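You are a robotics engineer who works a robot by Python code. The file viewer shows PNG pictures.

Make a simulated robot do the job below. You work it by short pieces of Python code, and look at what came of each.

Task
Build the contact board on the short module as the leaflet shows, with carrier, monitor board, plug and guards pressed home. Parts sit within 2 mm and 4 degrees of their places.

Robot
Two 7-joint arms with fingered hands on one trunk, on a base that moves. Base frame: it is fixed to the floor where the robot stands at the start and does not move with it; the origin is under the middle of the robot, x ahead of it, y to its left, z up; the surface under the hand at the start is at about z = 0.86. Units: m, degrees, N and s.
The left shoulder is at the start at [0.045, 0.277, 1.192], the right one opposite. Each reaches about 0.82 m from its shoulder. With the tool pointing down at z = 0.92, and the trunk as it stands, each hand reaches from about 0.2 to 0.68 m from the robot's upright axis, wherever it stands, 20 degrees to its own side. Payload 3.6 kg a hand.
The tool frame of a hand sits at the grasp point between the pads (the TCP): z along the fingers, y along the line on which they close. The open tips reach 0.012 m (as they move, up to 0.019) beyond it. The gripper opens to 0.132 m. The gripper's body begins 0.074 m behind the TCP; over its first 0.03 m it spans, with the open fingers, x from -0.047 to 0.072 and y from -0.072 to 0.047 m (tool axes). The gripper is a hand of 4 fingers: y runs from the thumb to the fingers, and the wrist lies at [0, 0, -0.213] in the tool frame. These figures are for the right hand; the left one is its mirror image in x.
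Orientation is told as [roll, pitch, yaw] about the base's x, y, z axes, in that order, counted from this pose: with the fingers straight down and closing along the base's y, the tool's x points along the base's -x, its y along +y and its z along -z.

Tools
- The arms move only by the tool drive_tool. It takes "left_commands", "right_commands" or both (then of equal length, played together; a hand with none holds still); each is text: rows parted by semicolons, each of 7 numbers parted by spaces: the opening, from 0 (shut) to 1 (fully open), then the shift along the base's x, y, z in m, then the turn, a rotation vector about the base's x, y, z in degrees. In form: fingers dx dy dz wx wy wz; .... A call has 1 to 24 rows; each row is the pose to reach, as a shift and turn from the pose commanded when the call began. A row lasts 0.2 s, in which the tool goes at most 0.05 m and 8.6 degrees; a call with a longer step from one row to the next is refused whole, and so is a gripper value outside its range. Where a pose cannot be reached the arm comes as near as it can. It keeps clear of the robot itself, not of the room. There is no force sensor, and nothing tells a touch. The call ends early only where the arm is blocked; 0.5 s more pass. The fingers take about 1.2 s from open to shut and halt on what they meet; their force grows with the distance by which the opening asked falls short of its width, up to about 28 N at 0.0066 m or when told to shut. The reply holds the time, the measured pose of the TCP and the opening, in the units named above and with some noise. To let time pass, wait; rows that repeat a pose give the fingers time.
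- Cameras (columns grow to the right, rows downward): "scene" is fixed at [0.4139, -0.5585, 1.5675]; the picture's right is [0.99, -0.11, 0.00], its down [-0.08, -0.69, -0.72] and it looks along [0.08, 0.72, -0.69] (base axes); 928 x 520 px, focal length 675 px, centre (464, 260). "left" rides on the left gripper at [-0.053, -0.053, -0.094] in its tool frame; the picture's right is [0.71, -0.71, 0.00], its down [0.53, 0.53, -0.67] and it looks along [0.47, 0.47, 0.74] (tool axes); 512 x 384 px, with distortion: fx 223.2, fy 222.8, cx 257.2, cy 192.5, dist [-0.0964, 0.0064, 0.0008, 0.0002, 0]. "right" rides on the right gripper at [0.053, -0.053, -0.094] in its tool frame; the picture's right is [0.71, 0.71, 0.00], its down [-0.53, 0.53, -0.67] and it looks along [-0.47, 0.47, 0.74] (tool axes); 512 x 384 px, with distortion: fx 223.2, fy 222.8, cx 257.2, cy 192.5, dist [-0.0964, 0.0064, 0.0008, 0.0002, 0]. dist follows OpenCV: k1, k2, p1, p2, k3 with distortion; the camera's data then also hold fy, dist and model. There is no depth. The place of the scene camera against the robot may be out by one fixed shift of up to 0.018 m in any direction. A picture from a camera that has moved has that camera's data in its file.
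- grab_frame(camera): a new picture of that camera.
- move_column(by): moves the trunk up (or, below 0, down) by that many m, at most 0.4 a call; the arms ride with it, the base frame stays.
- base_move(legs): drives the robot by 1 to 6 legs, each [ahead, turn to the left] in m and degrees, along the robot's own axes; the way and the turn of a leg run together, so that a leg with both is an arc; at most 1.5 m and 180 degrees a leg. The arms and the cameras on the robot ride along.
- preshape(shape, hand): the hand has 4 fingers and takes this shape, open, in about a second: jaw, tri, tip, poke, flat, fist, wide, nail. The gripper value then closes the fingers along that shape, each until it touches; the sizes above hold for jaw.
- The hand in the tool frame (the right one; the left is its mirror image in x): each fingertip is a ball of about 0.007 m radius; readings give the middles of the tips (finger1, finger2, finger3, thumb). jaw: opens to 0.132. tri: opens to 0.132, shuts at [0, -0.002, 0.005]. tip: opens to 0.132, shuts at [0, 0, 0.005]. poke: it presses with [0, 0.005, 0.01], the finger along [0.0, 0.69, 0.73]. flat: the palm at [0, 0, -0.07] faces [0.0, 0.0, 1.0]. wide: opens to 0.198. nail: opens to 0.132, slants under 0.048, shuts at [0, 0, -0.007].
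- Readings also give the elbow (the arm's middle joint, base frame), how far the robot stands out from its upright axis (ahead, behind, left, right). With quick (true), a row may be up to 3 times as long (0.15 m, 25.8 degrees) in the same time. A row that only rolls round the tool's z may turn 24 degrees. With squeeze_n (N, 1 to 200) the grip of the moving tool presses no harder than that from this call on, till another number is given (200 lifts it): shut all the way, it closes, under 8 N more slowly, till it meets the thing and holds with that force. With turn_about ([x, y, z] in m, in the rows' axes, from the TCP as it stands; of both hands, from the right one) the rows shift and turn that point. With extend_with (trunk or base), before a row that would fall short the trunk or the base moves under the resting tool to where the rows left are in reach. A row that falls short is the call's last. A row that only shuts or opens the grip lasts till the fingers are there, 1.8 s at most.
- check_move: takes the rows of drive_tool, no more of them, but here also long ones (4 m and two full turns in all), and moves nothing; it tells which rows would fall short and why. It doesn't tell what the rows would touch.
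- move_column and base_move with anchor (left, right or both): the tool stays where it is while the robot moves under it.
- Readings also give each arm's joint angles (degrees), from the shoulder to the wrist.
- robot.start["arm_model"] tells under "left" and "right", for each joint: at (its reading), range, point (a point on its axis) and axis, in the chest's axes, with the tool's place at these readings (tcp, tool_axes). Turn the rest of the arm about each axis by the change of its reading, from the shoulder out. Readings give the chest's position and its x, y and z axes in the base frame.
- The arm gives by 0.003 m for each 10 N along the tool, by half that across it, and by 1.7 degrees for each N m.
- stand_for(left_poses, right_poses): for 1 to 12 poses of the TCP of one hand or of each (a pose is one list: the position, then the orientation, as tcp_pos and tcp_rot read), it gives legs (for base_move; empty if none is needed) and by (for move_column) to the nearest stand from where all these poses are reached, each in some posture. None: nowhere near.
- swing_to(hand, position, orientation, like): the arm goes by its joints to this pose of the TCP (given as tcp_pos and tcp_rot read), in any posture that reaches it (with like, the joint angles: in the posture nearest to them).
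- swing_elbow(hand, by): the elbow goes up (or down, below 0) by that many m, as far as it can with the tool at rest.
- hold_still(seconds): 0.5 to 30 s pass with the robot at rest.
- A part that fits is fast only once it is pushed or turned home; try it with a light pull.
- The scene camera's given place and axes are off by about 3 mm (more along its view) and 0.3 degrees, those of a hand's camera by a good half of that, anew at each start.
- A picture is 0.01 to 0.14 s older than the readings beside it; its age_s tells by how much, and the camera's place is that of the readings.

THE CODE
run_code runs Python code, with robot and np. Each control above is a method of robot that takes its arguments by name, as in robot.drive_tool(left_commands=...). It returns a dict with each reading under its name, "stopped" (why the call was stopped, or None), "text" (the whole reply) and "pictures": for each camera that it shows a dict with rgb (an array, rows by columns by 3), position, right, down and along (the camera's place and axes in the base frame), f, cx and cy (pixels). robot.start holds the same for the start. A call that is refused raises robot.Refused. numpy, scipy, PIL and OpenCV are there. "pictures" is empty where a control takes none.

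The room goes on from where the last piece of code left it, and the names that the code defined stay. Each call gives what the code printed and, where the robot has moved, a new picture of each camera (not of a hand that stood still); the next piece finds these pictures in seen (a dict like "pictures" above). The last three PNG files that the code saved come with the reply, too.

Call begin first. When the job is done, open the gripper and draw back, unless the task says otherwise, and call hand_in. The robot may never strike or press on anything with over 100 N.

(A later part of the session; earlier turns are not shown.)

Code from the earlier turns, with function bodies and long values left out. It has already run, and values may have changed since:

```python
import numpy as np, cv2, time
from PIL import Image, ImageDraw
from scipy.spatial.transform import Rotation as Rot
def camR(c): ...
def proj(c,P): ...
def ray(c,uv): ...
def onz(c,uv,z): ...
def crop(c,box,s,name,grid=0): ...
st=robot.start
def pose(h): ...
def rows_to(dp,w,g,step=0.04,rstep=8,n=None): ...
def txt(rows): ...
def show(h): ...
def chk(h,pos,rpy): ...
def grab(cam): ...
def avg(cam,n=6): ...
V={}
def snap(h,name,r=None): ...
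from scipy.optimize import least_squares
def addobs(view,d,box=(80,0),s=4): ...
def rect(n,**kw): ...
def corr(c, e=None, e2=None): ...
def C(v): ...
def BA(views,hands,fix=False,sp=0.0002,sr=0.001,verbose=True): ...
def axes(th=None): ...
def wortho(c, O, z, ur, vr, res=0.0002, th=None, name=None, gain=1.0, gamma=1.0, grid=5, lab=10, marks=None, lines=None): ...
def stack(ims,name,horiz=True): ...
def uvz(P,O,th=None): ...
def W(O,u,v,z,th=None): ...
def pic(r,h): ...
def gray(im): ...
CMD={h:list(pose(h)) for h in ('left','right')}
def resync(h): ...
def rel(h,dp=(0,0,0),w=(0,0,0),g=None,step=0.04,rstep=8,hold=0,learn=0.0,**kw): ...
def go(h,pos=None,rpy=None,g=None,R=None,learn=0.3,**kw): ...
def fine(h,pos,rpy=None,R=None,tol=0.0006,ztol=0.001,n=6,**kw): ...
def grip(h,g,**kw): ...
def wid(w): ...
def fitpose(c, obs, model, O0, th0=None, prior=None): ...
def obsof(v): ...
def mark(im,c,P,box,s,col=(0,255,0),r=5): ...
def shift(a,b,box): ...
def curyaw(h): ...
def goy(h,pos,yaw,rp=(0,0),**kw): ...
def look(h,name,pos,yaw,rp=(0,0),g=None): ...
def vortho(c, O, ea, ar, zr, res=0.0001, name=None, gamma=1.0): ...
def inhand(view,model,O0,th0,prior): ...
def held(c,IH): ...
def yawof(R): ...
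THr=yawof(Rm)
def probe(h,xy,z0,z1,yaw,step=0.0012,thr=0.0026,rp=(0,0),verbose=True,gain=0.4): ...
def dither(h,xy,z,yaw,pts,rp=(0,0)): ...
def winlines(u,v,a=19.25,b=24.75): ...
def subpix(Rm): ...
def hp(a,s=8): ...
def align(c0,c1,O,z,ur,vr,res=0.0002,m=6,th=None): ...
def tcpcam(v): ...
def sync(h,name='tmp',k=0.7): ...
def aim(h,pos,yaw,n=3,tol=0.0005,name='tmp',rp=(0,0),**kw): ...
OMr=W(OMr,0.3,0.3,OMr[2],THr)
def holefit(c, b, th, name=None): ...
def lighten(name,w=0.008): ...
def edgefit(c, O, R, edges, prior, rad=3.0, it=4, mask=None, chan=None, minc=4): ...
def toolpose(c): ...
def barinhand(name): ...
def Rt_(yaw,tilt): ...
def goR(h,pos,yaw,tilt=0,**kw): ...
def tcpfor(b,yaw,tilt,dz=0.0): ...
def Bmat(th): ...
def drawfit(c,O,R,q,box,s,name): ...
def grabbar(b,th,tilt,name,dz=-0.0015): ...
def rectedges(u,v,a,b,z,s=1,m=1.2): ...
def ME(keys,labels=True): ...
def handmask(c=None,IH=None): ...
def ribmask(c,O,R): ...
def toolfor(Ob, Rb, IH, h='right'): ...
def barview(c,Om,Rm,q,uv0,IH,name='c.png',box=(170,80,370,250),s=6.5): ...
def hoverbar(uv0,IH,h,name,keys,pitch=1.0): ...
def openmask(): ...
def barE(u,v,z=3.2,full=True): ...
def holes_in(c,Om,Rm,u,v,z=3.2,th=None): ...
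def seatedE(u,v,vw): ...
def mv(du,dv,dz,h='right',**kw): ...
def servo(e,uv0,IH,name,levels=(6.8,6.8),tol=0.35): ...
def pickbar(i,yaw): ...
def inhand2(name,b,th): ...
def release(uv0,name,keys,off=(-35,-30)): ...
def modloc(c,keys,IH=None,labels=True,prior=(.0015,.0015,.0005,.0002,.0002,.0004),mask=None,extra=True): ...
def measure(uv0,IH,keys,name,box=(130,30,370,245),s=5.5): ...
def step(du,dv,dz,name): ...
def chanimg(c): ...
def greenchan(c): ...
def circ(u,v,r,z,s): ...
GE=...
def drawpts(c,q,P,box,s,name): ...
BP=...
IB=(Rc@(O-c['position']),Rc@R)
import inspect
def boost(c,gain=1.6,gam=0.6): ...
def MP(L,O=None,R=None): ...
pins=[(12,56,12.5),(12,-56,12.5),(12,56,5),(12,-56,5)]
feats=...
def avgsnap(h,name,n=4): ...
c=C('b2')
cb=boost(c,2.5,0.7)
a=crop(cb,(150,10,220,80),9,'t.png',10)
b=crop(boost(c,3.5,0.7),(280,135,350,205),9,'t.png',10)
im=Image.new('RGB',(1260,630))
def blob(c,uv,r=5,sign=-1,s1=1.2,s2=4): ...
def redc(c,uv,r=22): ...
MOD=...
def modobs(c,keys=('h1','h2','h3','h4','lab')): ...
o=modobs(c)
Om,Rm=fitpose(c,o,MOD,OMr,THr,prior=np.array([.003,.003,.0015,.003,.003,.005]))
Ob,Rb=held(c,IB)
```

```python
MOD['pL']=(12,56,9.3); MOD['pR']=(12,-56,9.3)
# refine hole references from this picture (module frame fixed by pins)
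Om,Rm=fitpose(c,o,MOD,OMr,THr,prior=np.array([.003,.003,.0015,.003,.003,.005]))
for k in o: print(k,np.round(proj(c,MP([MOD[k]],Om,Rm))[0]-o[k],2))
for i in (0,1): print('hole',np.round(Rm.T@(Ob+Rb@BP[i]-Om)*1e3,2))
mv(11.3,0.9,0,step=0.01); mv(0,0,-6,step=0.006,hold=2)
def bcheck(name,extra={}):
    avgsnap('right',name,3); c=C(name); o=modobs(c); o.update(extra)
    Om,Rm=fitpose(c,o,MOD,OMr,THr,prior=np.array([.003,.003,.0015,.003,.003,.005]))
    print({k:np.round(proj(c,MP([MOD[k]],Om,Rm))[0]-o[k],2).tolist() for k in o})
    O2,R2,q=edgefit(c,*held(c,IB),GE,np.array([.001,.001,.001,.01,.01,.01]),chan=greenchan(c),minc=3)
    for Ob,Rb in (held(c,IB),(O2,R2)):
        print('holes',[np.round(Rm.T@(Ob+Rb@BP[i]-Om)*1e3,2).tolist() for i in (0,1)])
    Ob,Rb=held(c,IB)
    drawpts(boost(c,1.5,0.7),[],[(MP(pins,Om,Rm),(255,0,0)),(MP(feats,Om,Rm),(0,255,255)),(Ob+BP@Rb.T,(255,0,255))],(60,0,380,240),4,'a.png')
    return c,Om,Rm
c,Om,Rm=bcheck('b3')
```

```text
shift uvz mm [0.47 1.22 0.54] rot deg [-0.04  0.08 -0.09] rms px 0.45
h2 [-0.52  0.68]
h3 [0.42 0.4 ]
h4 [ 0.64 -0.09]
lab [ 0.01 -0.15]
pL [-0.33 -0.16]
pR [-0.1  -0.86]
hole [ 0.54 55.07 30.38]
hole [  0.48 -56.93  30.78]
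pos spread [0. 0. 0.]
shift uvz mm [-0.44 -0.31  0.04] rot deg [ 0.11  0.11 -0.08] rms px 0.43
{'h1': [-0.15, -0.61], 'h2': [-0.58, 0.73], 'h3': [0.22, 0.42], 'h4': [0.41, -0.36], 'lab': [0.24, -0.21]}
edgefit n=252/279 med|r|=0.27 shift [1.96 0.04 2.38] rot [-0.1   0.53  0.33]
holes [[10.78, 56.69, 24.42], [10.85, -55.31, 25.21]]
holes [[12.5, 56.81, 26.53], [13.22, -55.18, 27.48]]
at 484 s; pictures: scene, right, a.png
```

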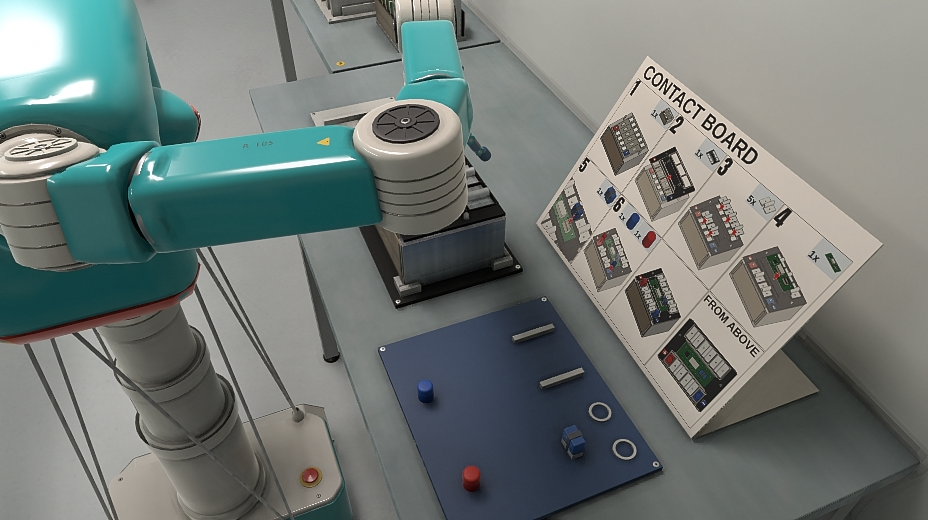

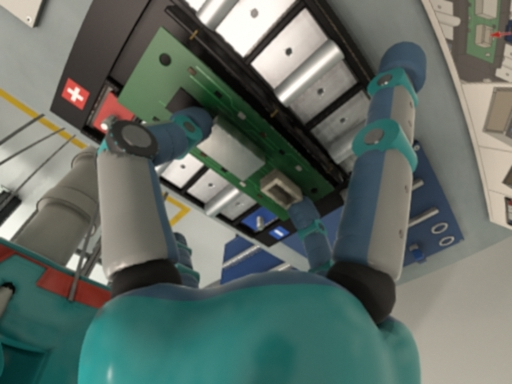

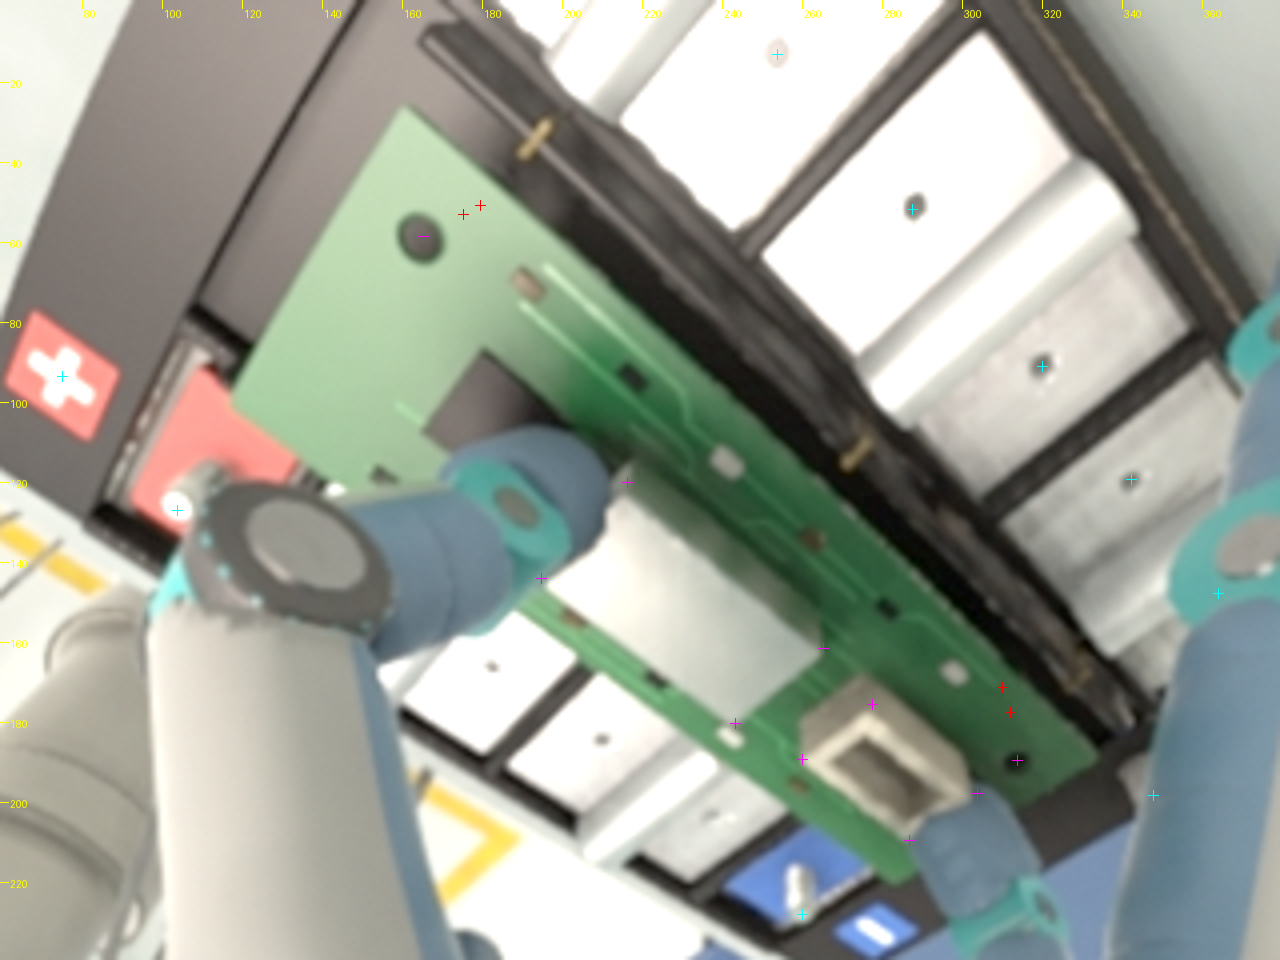

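```python
c2=C('b2'); o2=modobs(c2); o2['pL']=(189.6,32.2); o2['pR']=(320.3,161.6)
Om2,Rm2=fitpose(c2,o2,MOD,OMr,THr,prior=np.array([.003,.003,.0015,.002,.002,.005]))
for zp in (8,9.3,10.5):
    print(zp,[np.round(Rm2.T@(onz(c2,[o2[k]],Om2[2]+zp/1e3)[0]-Om2)*1e3,2).tolist() for k in ('pL','pR')])
def toplane(c,uv,Om,Rm,z):
    D=Rm.T@ray(c,[uv])[0]; p=Rm.T@(c['position']-Om); t=(z/1e3-p[2])/D[2]; return (p+t*D)*1e3
MOD0=dict(MOD)
for k in ('h2','h3','h4','lab'): MOD[k]=tuple(toplane(c2,o2[k],Om2,Rm2,MOD[k][2])); print(k,np.round(MOD[k],2))
for nm in ('b1','b3'):
    c=C(nm); o=modobs(c,('h2','h3','h4','lab'))
    Om,Rm=fitpose(c,o,MOD,OMr,THr,prior=np.array([.003,.003,.0015,.002,.002,.005]))
    Ob,Rb=held(c,IB); print(nm,'holes',[np.round(Rm.T@(Ob+Rb@BP[i]-Om)*1e3,2).tolist() for i in (0,1)])
    h1=toplane(c,modobs(c,('h1',))['h1'],Om,Rm,3.2); print('h1',h1)
MOD['h1']=tuple(h1)
# direct hole rays
c=C('b3'); g=greenchan(c)
hl=blob(c,(164.7,59),s1=2.5,s2=8); hr=blob(c,(313.3,189.7),s1=1.5,s2=5); print(hl,hr,proj(c,Ob+BP[:2]@Rb.T))
for z in (23,24.5,26): print(z,np.round(toplane(c,hl,Om,Rm,z),2),np.round(toplane(c,hr,Om,Rm,z),2))
```

```text
shift uvz mm [0.47 1.22 0.53] rot deg [-0.02  0.04 -0.09] rms px 0.45
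8 [[11.77, 55.99, 8.03], [11.32, -57.61, 7.99]]
9.3 [[12.07, 55.82, 9.33], [11.62, -56.69, 9.29]]
10.5 [[12.34, 55.66, 10.53], [11.9, -55.83, 10.49]]
h2 [51.21 14.71  3.2 ]
h3 [ 50.74 -13.99   3.2 ]
h4 [ 50.46 -38.66   3.2 ]
lab [-50.7   92.47   4.5 ]
shift uvz mm [-1.36 -1.29  0.72] rot deg [ 0.   -0.   -0.03] rms px 0.07
b1 holes [[11.99, 55.55, 45.97], [11.94, -56.44, 47.48]]
h1 [50.9533 39.368   3.2   ]
shift uvz mm [-0.38 -0.25  0.46] rot deg [ 0.    0.   -0.04] rms px 0.06
b3 holes [[10.8, 56.56, 24.09], [10.79, -55.43, 24.67]]
h1 [50.6421 39.2092  3.2   ]
(np.float64(165.17694978415966), np.float64(59.97441129758954)) (np.float64(313.66323885321617), np.float64(190.02994870394468)) [[165.3028  58.6628]
 [313.7507 189.6387]]
23 [ 9.87 56.46 23.  ] [  9.92 -57.1   23.  ]
24.5 [10.44 56.24 24.5 ] [ 10.48 -55.82  24.5 ]
26 [11.   56.02 26.  ] [ 11.05 -54.54  26.  ]
at 484 s; pictures: none, as the robot has not moved
```

```python
mv(1.3,-0.4,0,hold=1); mv(0,0,-8,step=0.004,hold=2)
def bcheck(name,extra={}):
    avgsnap('right',name,3); c=C(name); o=modobs(c); o.update(extra)
    Om,Rm=fitpose(c,o,MOD,OMr,THr,prior=np.array([.003,.003,.0015,.002,.002,.005]))
    Ob,Rb=held(c,IB)
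    print('holes',[np.round(Rm.T@(Ob+Rb@BP[i]-Om)*1e3,2).tolist() for i in (0,1)])
    cb=boost(c,1.8,0.7); P=[(MP(pins,Om,Rm),(255,0,0)),(Ob+BP@Rb.T,(255,0,255))]
    a=drawpts(cb,[],P,(135,25,205,95),9,'a.png'); b=drawpts(boost(c,3,0.7),[],P,(280,150,350,220),9,'a.png')
    im=Image.new('RGB',(1260,630)); im.paste(a,(0,0)); im.paste(b,(630,0)); im.save('a.png')
    return c,Om,Rm
c,Om,Rm=bcheck('b4')
```

```text
pos spread [0. 0. 0.]
shift uvz mm [-0.27  0.14  0.75] rot deg [ 0.05  0.04 -0.05] rms px 0.27
holes [[12.06, 55.99, 16.64], [11.99, -56.01, 17.21]]
at 485 s; pictures: scene, right, a.png
```

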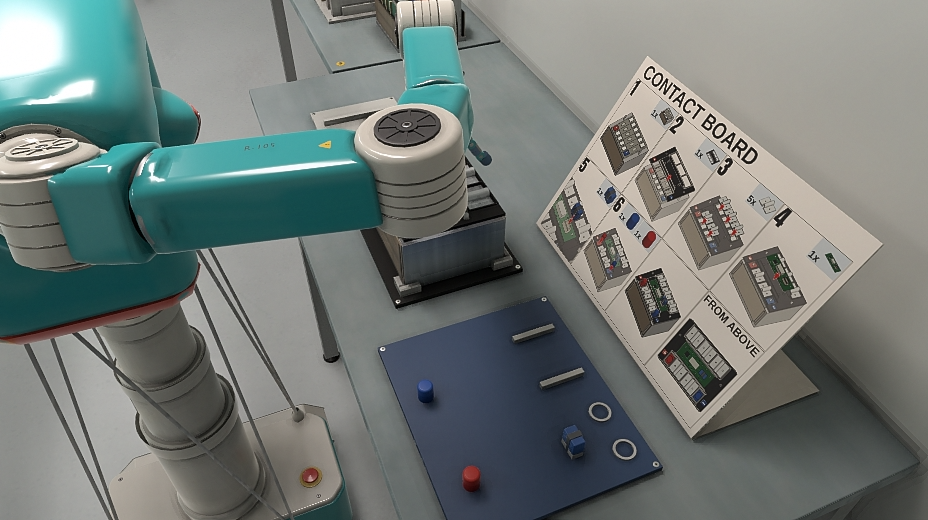

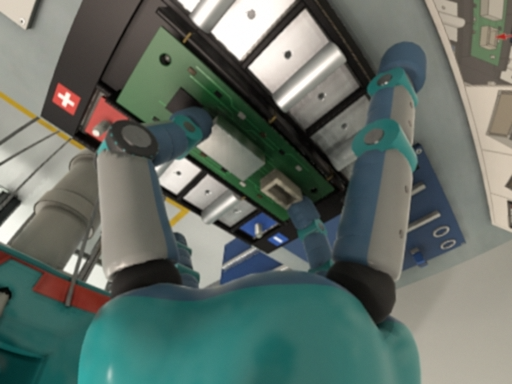

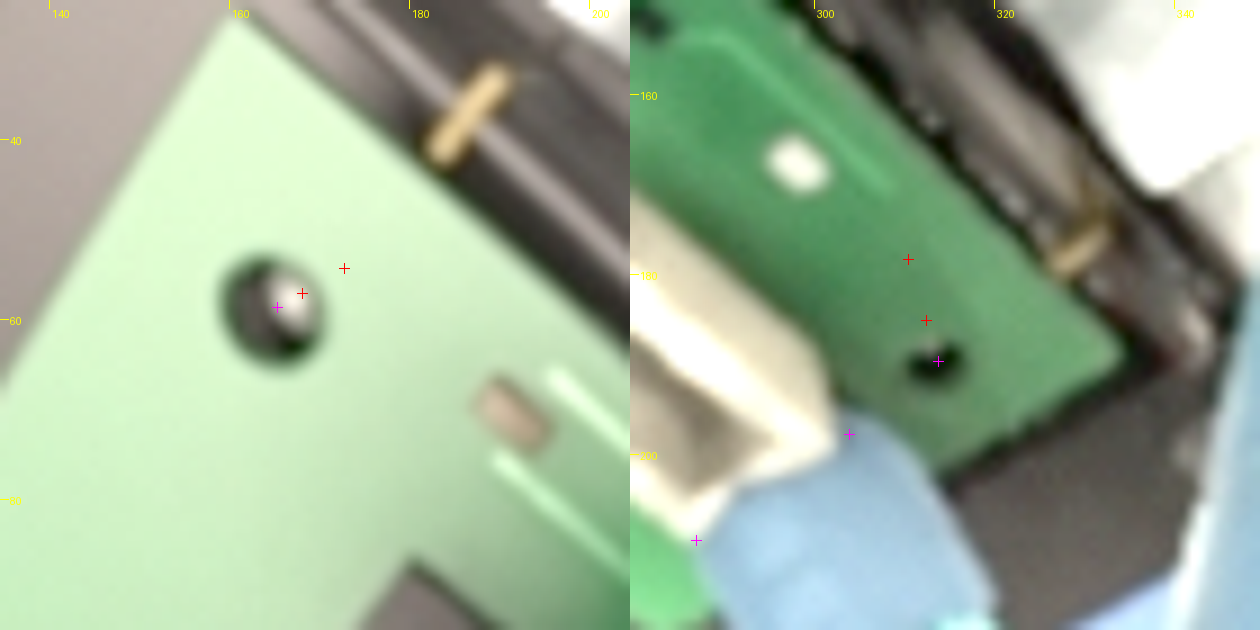

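```python
mv(0,0,-6,step=0.002,hold=2); c,Om,Rm=bcheck('b5'); print(st['right_fingertips'],st['right_tcp_pos'],CMD['right'][0])
```

```text
pos spread [0. 0. 0.]
shift uvz mm [-0.33 -1.8   0.29] rot deg [ 0.03  0.03 -0.05] rms px 0.30
holes [[12.54, 55.92, 9.7], [12.45, -56.08, 10.35]]
[[0.0834, 0.0004, 0.0009], [-0.0002, 0.039, 0.0048], [-0.0836, 0.0, 0.001], [-0.0003, -0.0396, 0.0042]] [0.4655, 0.2345, 0.9873] [0.4653 0.234  0.9877]
at 486 s; pictures: scene, right, a.png
```

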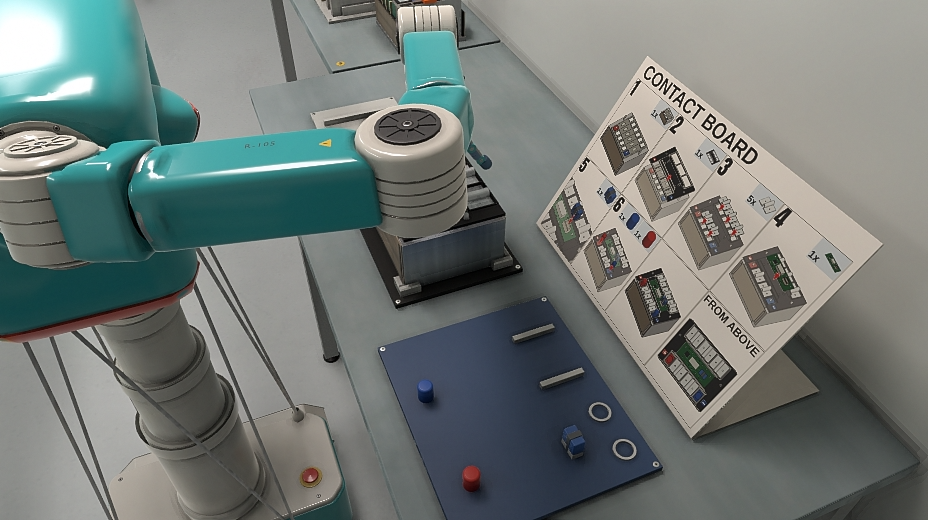

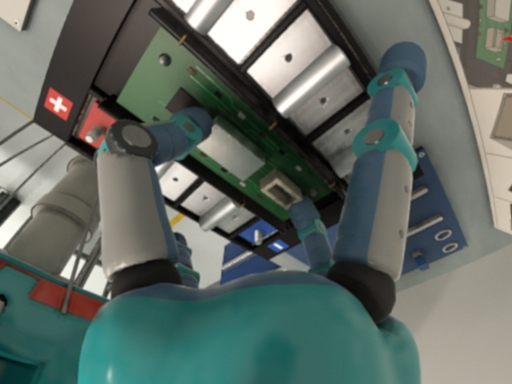

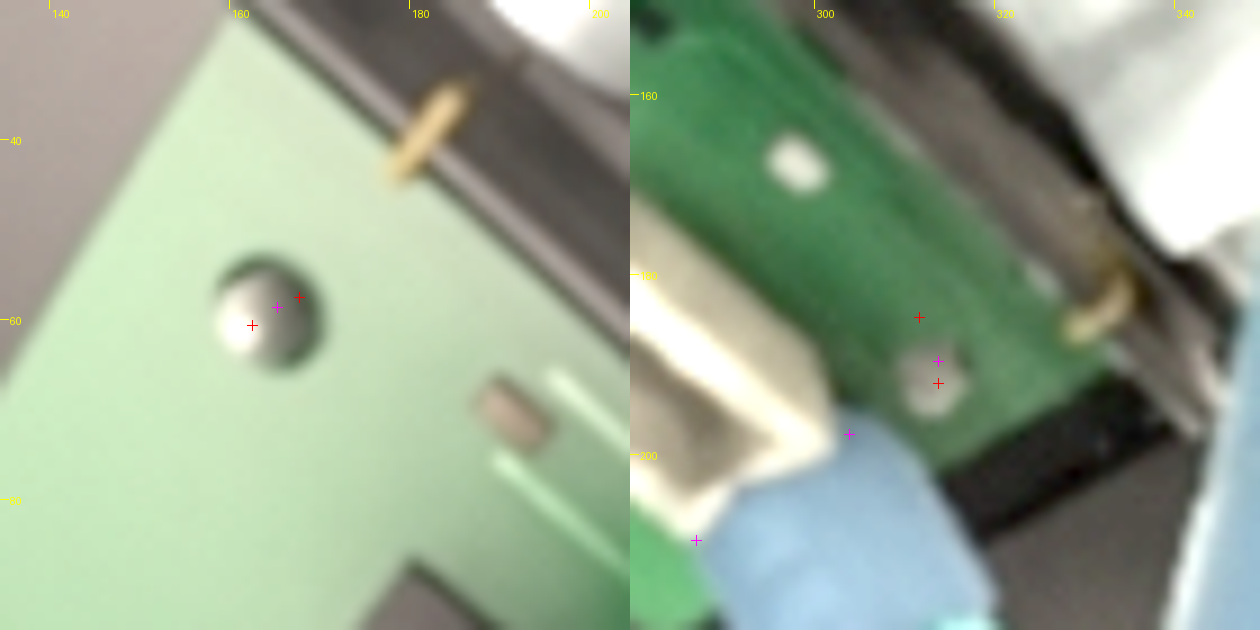

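```python
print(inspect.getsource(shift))
def inhand(name,ref='b4'):
    return np.round(shift(V[ref]['rgb'],V[name]['rgb'],(180,60,215,105)),2),np.round(shift(V[ref]['rgb'],V[name]['rgb'],(255,140,305,200)),2)
mv(-0.4,0,-2,hold=2); c,Om,Rm=bcheck('b6'); print(inhand('b6'),st['right_fingertips'])
mv(0,0,-2,hold=2); c,Om,Rm=bcheck('b7'); print(inhand('b7'),st['right_fingertips'])
```

```text
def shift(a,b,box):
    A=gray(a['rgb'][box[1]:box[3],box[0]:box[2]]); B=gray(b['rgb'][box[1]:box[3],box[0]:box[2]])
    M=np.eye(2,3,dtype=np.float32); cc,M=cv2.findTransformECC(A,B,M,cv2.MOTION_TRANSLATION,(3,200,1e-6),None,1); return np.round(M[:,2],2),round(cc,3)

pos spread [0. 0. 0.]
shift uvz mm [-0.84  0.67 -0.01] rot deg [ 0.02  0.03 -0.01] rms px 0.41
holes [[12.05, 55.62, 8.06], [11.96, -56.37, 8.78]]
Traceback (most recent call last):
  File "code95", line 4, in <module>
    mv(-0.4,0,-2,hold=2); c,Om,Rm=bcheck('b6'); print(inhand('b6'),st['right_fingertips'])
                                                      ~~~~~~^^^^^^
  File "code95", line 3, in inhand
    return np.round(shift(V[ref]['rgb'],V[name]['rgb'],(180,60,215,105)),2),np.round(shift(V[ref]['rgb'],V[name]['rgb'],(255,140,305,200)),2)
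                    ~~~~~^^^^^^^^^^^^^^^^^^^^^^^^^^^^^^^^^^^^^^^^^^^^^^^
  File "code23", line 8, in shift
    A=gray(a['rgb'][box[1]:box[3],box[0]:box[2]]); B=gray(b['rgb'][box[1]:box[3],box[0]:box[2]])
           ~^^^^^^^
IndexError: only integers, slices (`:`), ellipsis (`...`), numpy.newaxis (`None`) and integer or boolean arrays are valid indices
at 487 s; pictures: scene, a.png
```

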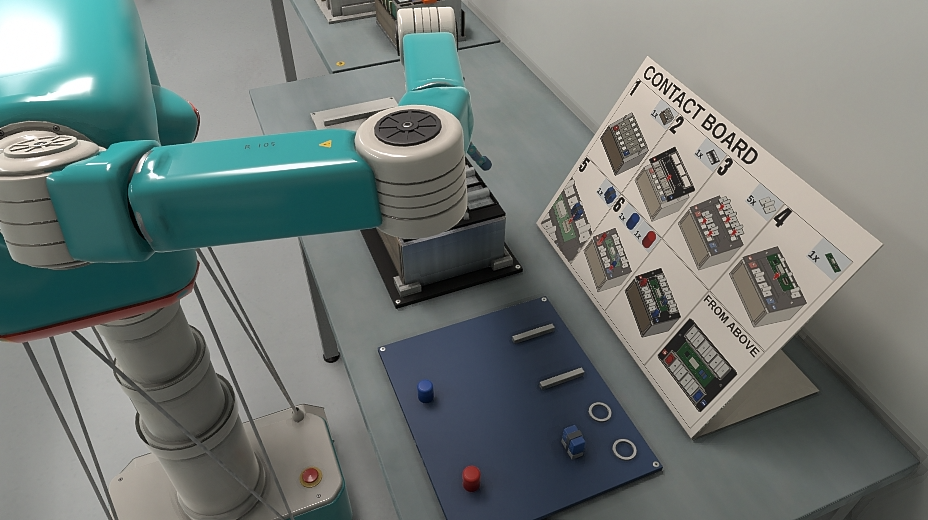

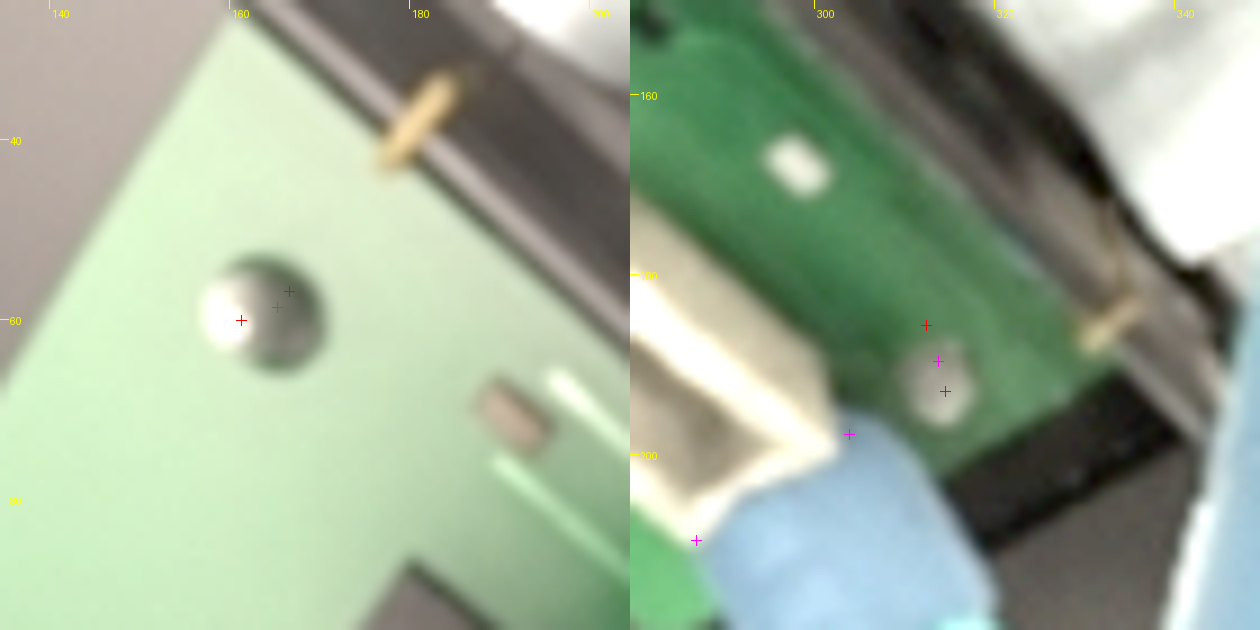

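```python
def inhand(name,ref='b4'):
    return shift(V[ref],V[name],(180,60,215,105))[0],shift(V[ref],V[name],(255,140,305,200))[0]
print(inhand('b5'),inhand('b6'))
for i in range(2):
    mv(0,0.1,-2,hold=2); c,Om,Rm=bcheck('b7%d'%i); print(inhand('b7%d'%i),st['right_fingertips'])
```

```text
(array([-0.17, -0.2 ], dtype=float32), array([-0.06,  0.07], dtype=float32)) (array([-0.29,  0.02], dtype=float32), array([0.07, 0.37], dtype=float32))
pos spread [0. 0. 0.]
shift uvz mm [-0.87  0.6   0.03] rot deg [ 0.01  0.02 -0.  ] rms px 0.36
holes [[12.13, 56.13, 7.68], [12.06, -55.86, 8.27]]
(array([-0.7 , -0.02], dtype=float32), array([0.17, 0.94], dtype=float32)) [[0.0834, 0.0004, 0.0009], [-0.0002, 0.039, 0.0048], [-0.0836, 0.0, 0.001], [-0.0003, -0.0396, 0.0042]]
pos spread [0. 0. 0.]
shift uvz mm [ 0.1  -0.14  0.51] rot deg [0.01 0.03 0.06] rms px 0.47
holes [[12.06, 56.07, 7.46], [11.99, -55.93, 7.89]]
(array([-0.96, -0.16], dtype=float32), array([0.24, 1.14], dtype=float32)) [[0.0834, 0.0004, 0.0009], [-0.0002, 0.039, 0.0048], [-0.0836, 0.0, 0.001], [-0.0003, -0.0396, 0.0042]]
at 488 s; pictures: scene, a.png
```

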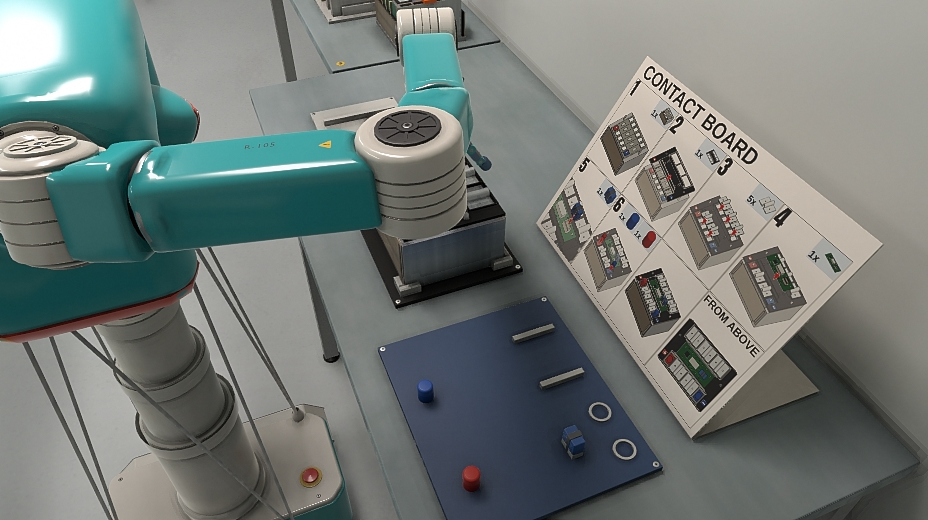

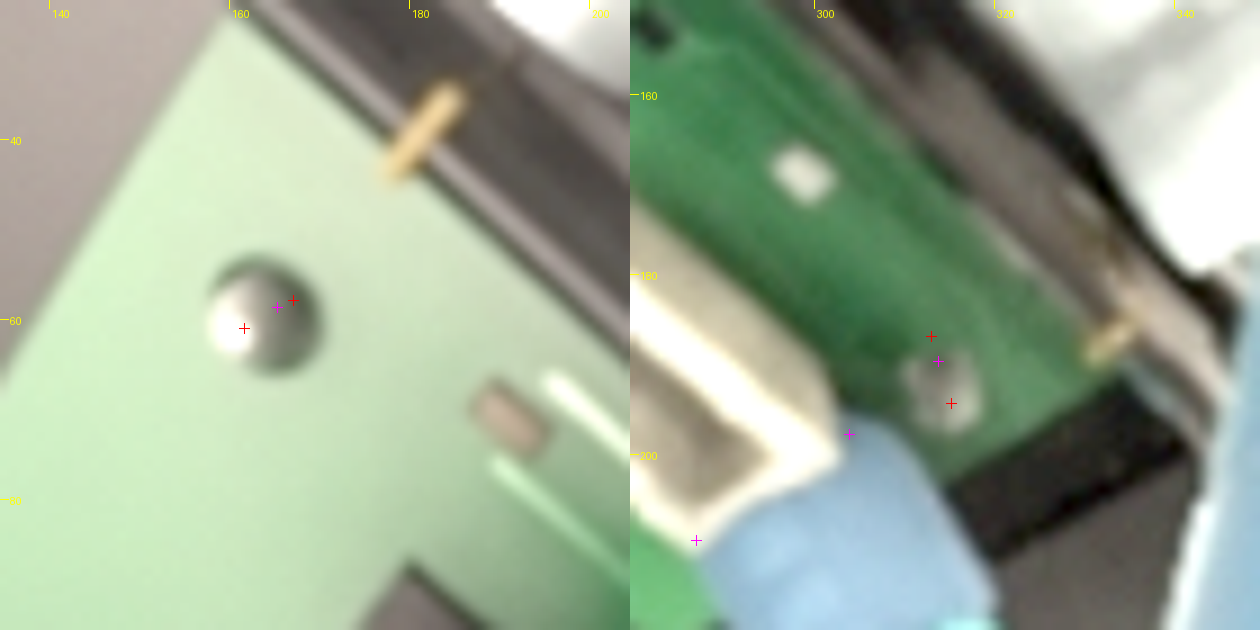

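```python
cR=C('b4'); ObR,RbR=held(cR,IB)
FT={'L':((191,71),(182,62,200,82)),'M':((241,115),(233,107,250,124)),'R':((298,168),(291,161,306,176))}
FP={k:toplane(cR,v[0],ObR,RbR,0.5) for k,v in FT.items()}; print(FP)
def bheight(name):
    c=C(name); o=modobs(c)
    import io,contextlib
    with contextlib.redirect_stdout(io.StringIO()):
        Om,Rm=fitpose(c,o,MOD,OMr,THr,prior=np.array([.003,.003,.0015,.002,.002,.005]))
    uv={k:np.array(FT[k][0])+shift(V['b4'],V[name],FT[k][1])[0] for k in FT}
    out=[]
    for k in FT:
        s=least_squares(lambda z: proj(c,MP([FP[k]+[0,0,z[0]]],Om,Rm))[0]-uv[k],[7.]); out.append(round(s.x[0],2))
    hz=Rm.T@(held(c,IB)[0]-Om)*1e3
    print(name,'board z L/M/R',out,'hand',np.round(hz,2))
for n in ('b5','b6','b70','b71'): bheight(n)
for i in range(3):
    mv(0,0,-2,hold=2); avgsnap('right','b8%d'%i,2); bheight('b8%d'%i); print(st['right_fingertips'],st['right_tcp_pos'],CMD['right'][0])
c,Om,Rm=bcheck('b9')
```

```text
{'L': array([15.7091, 44.0604,  0.5   ]), 'M': array([15.9287, 12.819 ,  0.5   ]), 'R': array([ 15.6299, -34.4145,   0.5   ])}
b5 board z L/M/R [np.float64(7.94), np.float64(8.87), np.float64(10.05)] hand [ 0.51 -0.06 10.51]
b6 board z L/M/R [np.float64(7.77), np.float64(9.2), np.float64(9.19)] hand [ 0.02 -0.36  8.9 ]
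b70 board z L/M/R [np.float64(7.92), np.float64(8.13), np.float64(8.66)] hand [0.1  0.14 8.44]
b71 board z L/M/R [np.float64(8.0), np.float64(8.15), np.float64(8.88)] hand [0.03 0.07 8.12]
pos spread [0. 0. 0.]
b80 board z L/M/R [np.float64(7.75), np.float64(8.34), np.float64(8.55)] hand [0.11 0.37 7.78]
[[0.0834, 0.0004, 0.0009], [-0.0002, 0.039, 0.0048], [-0.0836, 0.0, 0.001], [-0.0003, -0.0396, 0.0042]] [0.464, 0.2354, 0.9841] [0.4648 0.2341 0.9797]
pos spread [0. 0. 0.]
b81 board z L/M/R [np.float64(7.78), np.float64(8.36), np.float64(8.68)] hand [0.11 0.31 7.58]
[[0.0834, 0.0004, 0.0009], [-0.0002, 0.039, 0.0048], [-0.0836, 0.0, 0.001], [-0.0003, -0.0396, 0.0042]] [0.4647, 0.2345, 0.9841] [0.4648 0.2341 0.9777]
pos spread [0. 0. 0.]
b82 board z L/M/R [np.float64(8.01), np.float64(8.31), np.float64(8.74)] hand [0.13 0.34 7.35]
[[0.0834, 0.0004, 0.0009], [0.0003, 0.0386, 0.0039], [-0.0836, 0.0, 0.001], [-0.0003, -0.0396, 0.0042]] [0.4647, 0.2345, 0.9839] [0.4648 0.2341 0.9757]
pos spread [0. 0. 0.]
shift uvz mm [-0.71 -0.56 -0.46] rot deg [ 0.01  0.03 -0.02] rms px 0.46
holes [[12.17, 56.33, 6.6], [12.09, -55.66, 7.3]]
at 490 s; pictures: scene, a.png
```

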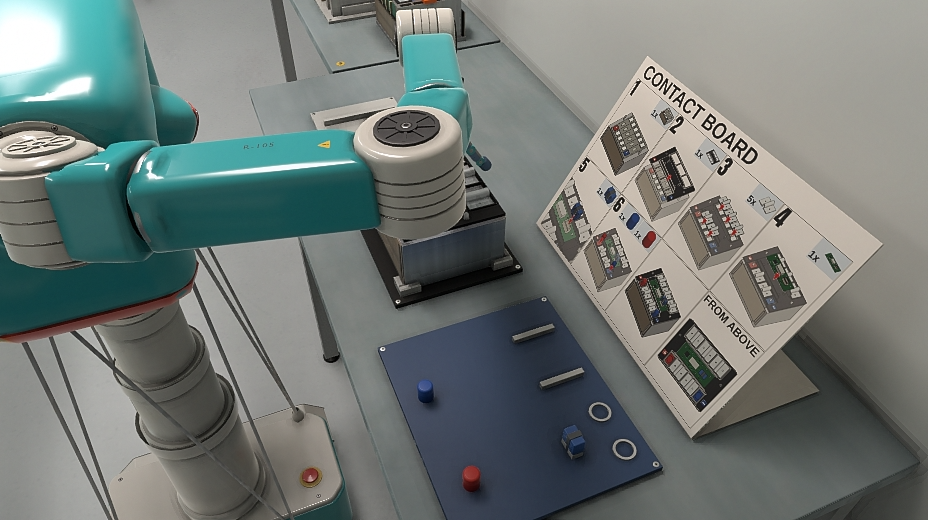

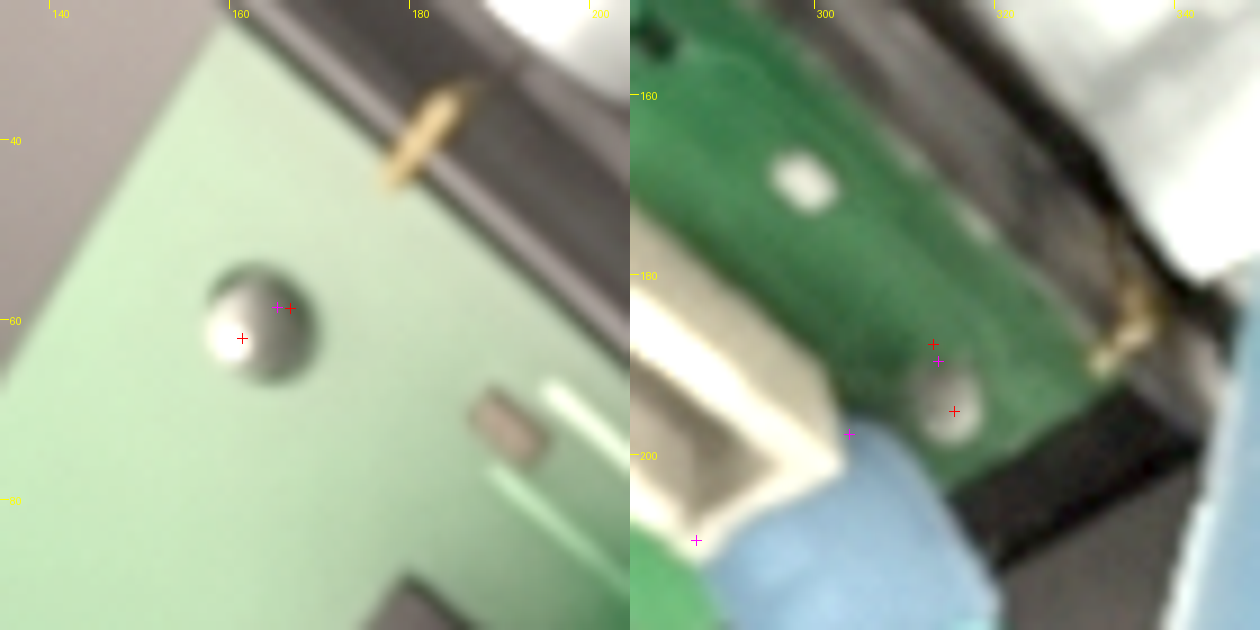

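```python
mv(0,0,9.4,step=0.003,hold=2); avgsnap('right','b10',2); bheight('b10')
mv(0,0,1.5,hold=2); avgsnap('right','b11',2); bheight('b11')
mv(0,0,1.2,hold=2); avgsnap('right','b12',2); bheight('b12'); print(st['right_fingertips'],st['right_tcp_pos'],CMD['right'][0])
```

```text
pos spread [0. 0. 0.]
b10 board z L/M/R [np.float64(7.99), np.float64(8.43), np.float64(8.91)] hand [-0.05  0.28  8.72]
pos spread [0. 0. 0.]
b11 board z L/M/R [np.float64(7.86), np.float64(8.2), np.float64(8.85)] hand [-0.08 -0.02  9.23]
pos spread [0. 0. 0.]
b12 board z L/M/R [np.float64(7.9), np.float64(8.16), np.float64(8.8)] hand [0.04 0.21 9.45]
[[0.0834, 0.0004, 0.0009], [0.0, 0.0392, 0.0047], [-0.0836, 0.0, 0.001], [-0.0003, -0.0396, 0.0042]] [0.4646, 0.2337, 0.9866] [0.4648 0.2341 0.9878]
at 493 s; pictures: scene
```

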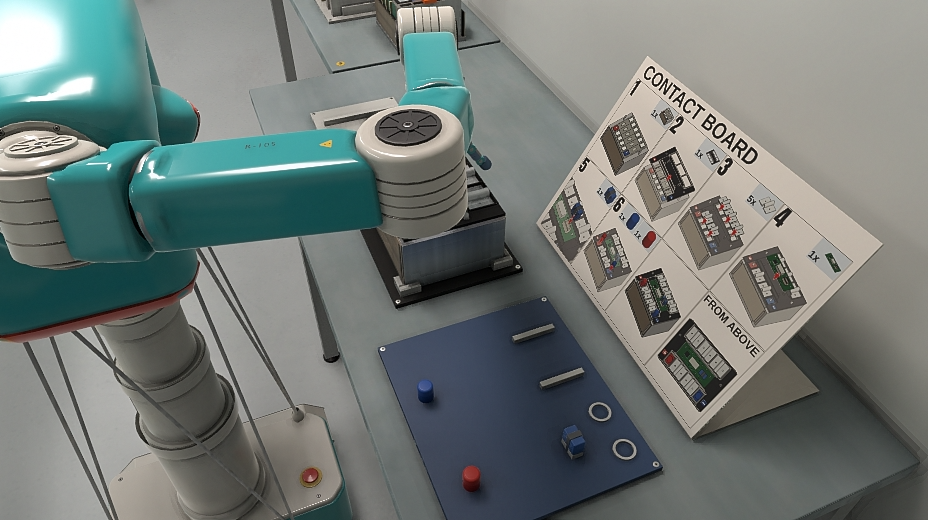

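```python
mv(0,0,-2.0,hold=1)
grip('right',wid(0.074),hold=3)
mv(0,0,6,step=0.003); mv(0,0,40,step=0.02,hold=1)
grip('right',0.8,hold=2)
avgsnap('right','b13',2)
Image.fromarray(V['b13']['rgb']).resize((1024,768),Image.LANCZOS).save('a.png')
```

```text
width 0.0725 [[0.0818, 0.0001, 0.0009], [-0.0001, 0.0427, 0.0046], [-0.0836, 0.0, 0.001], [-0.0004, -0.0424, 0.005]]
width 0.1023 [[0.096, -0.0004, -0.0094], [-0.0003, 0.0586, 0.0045], [-0.0965, -0.0002, -0.009], [0.0002, -0.0588, 0.0056]]
pos spread [0. 0. 0.]
at 499 s; pictures: scene, right, a.png
```

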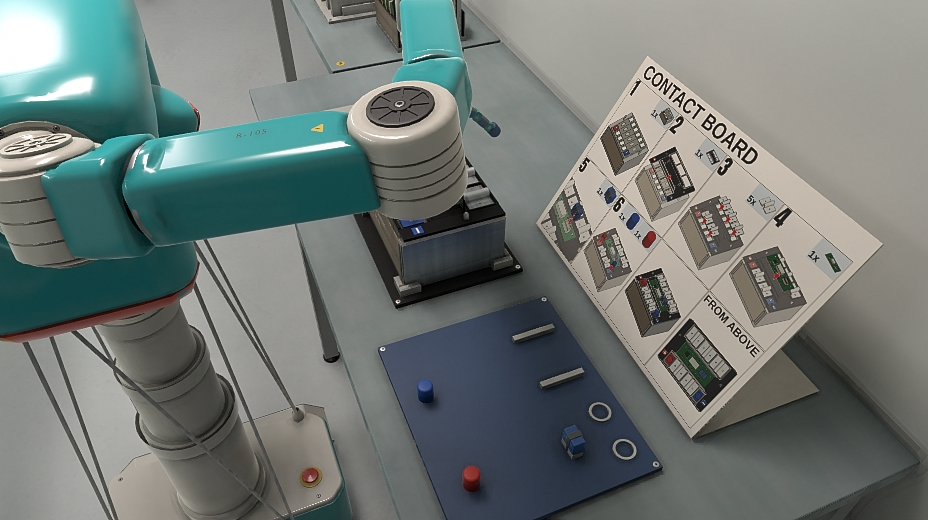

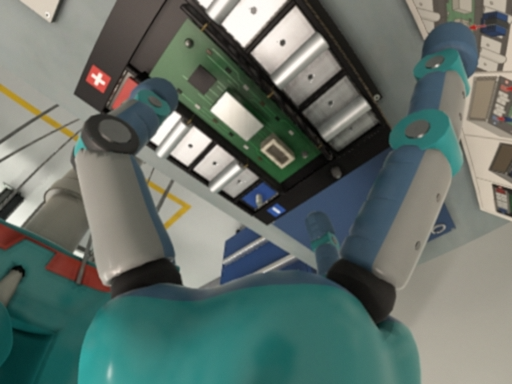

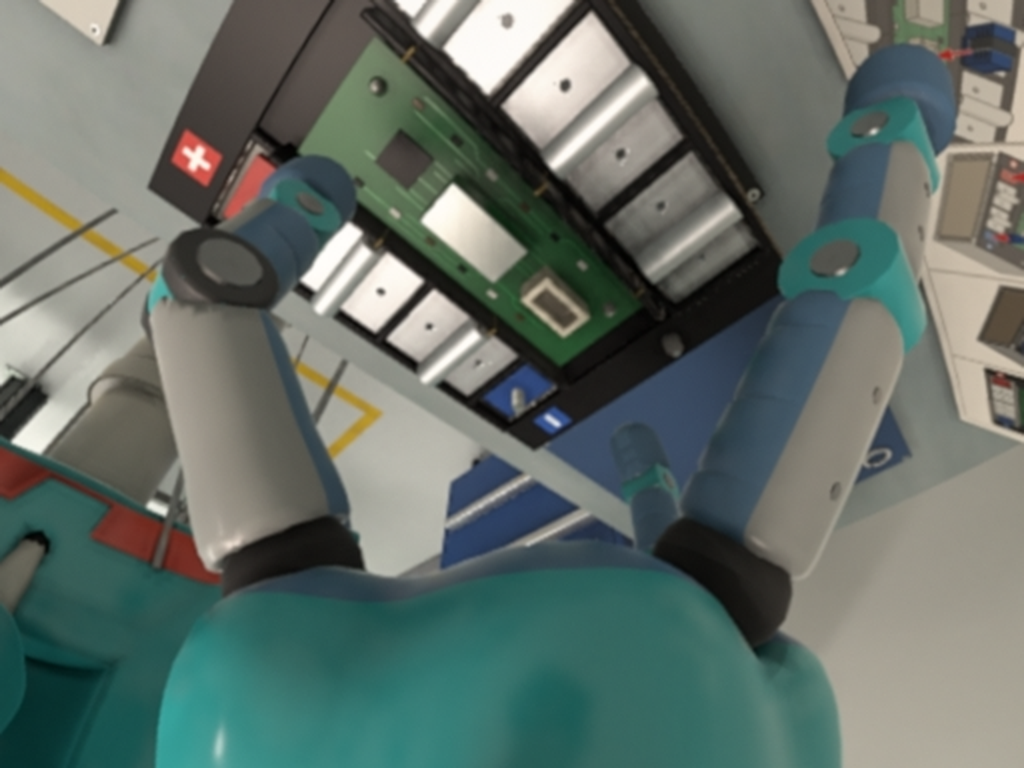

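```python
go('right',W(OMr,-22,-58,OMr[2]+0.046,THr),rpy=(0,0,195.7),learn=0,hold=2,step=0.03)
avgsnap('right','s1',4); c=C('s1')
a=wortho(c,OMr,OMr[2]+0.0183,(-20,20),(-60,-12),0.00006,th=THr,name='a.png')
c=C('b13'); crop(c,(400,0,512,90),8,'b.png',20)
```

```text
pos spread [0. 0. 0.]
at 501 s; pictures: scene, right, a.png, b.png
```

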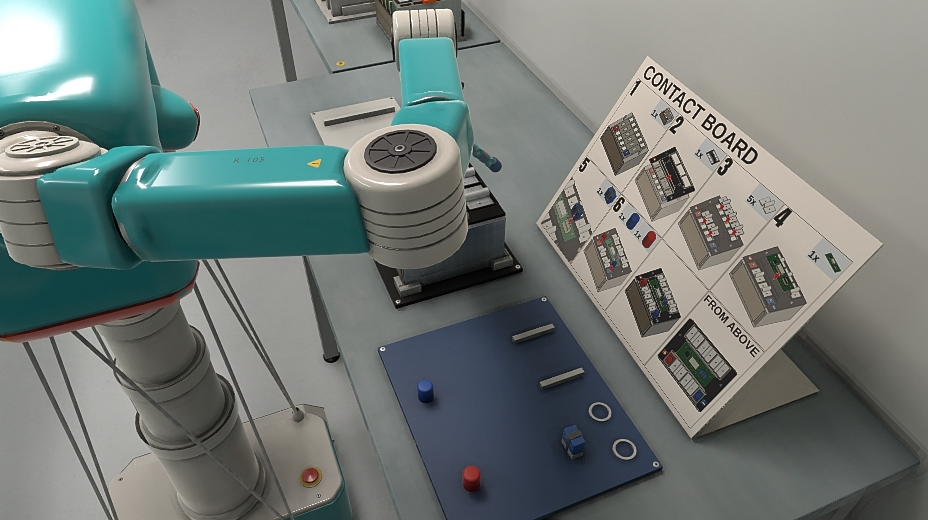

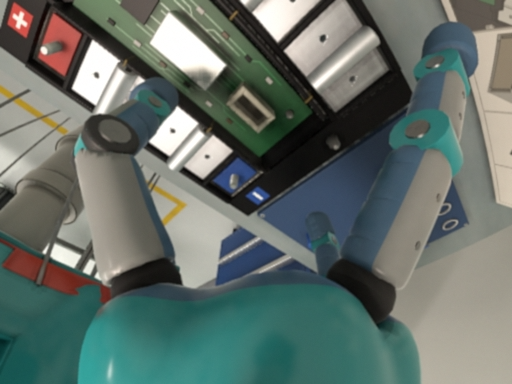

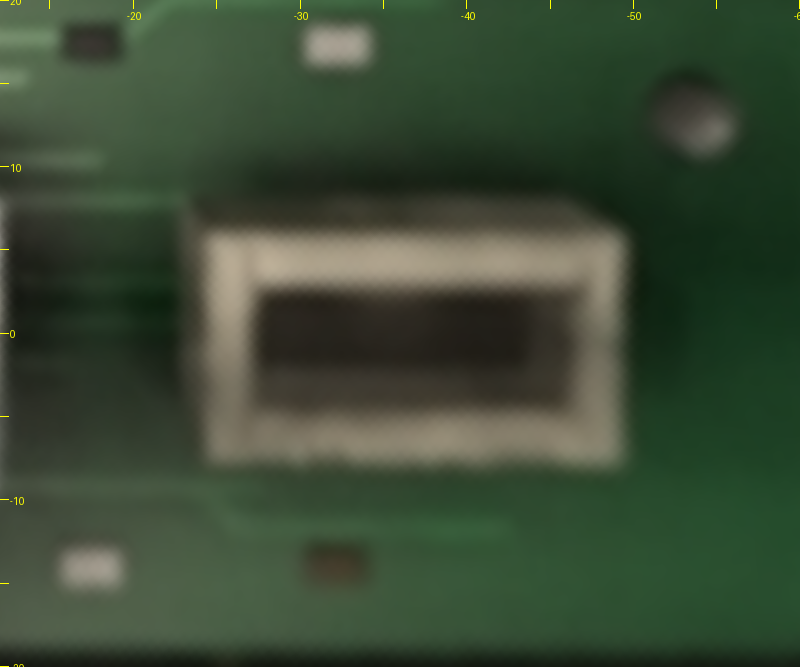

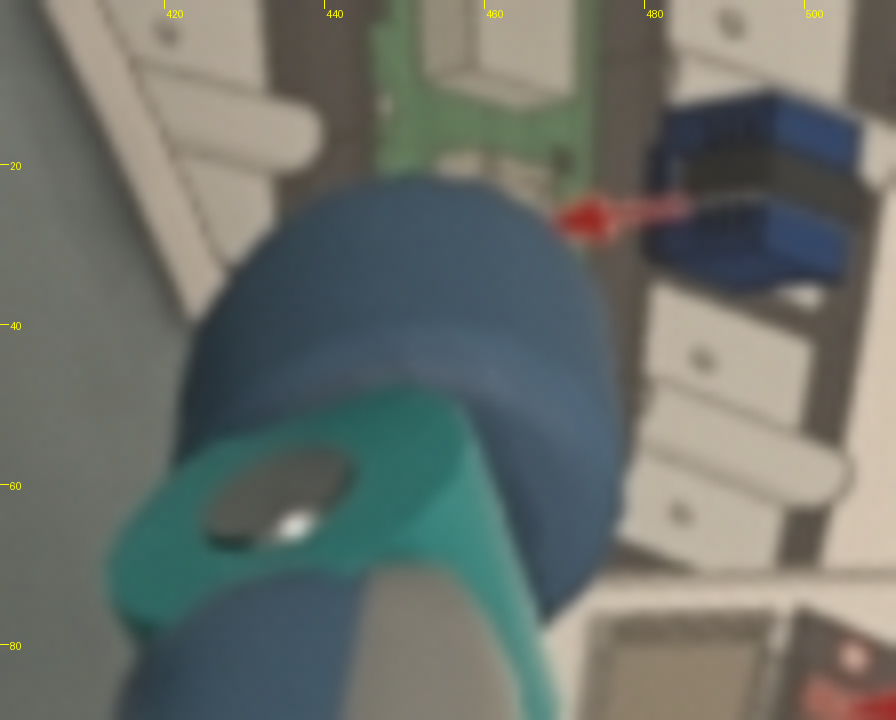

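```python
PL0=np.array([0.59,-0.155,0.8645])
p=CMD['right'][0]; go('right',[p[0],p[1],1.035],learn=0)
go('right',W(PL0,-10,-10,1.035,THr),rpy=(0,0,195.7),learn=0)
go('right',W(PL0,-10,-10,0.915,THr),learn=0,hold=2,step=0.03); avgsnap('right','p1',4)
go('right',W(PL0,45,-40,0.915,THr),learn=0,hold=2,step=0.03); avgsnap('right','p2',4)
go('right',W(PL0,-45,25,0.915,THr),learn=0,hold=2,step=0.03); avgsnap('right','p3',4)
ims=[]
for n in ('p1','p2','p3'):
    c=C(n); uv=proj(c,[PL0+[0,0,0.012]])[0].astype(int); ims.append(crop(boost(c,1.5,0.8),(uv[0]-40,uv[1]-40,uv[0]+40,uv[1]+40),7,'a.png',10))
im=Image.new('RGB',(1680,560)); [im.paste(a,(560*i,0)) for i,a in enumerate(ims)]; im.save('a.png')
```

```text
pos spread [0. 0. 0.]
pos spread [0. 0. 0.]
pos spread [0. 0. 0.]
at 508 s; pictures: scene, right, a.png
```

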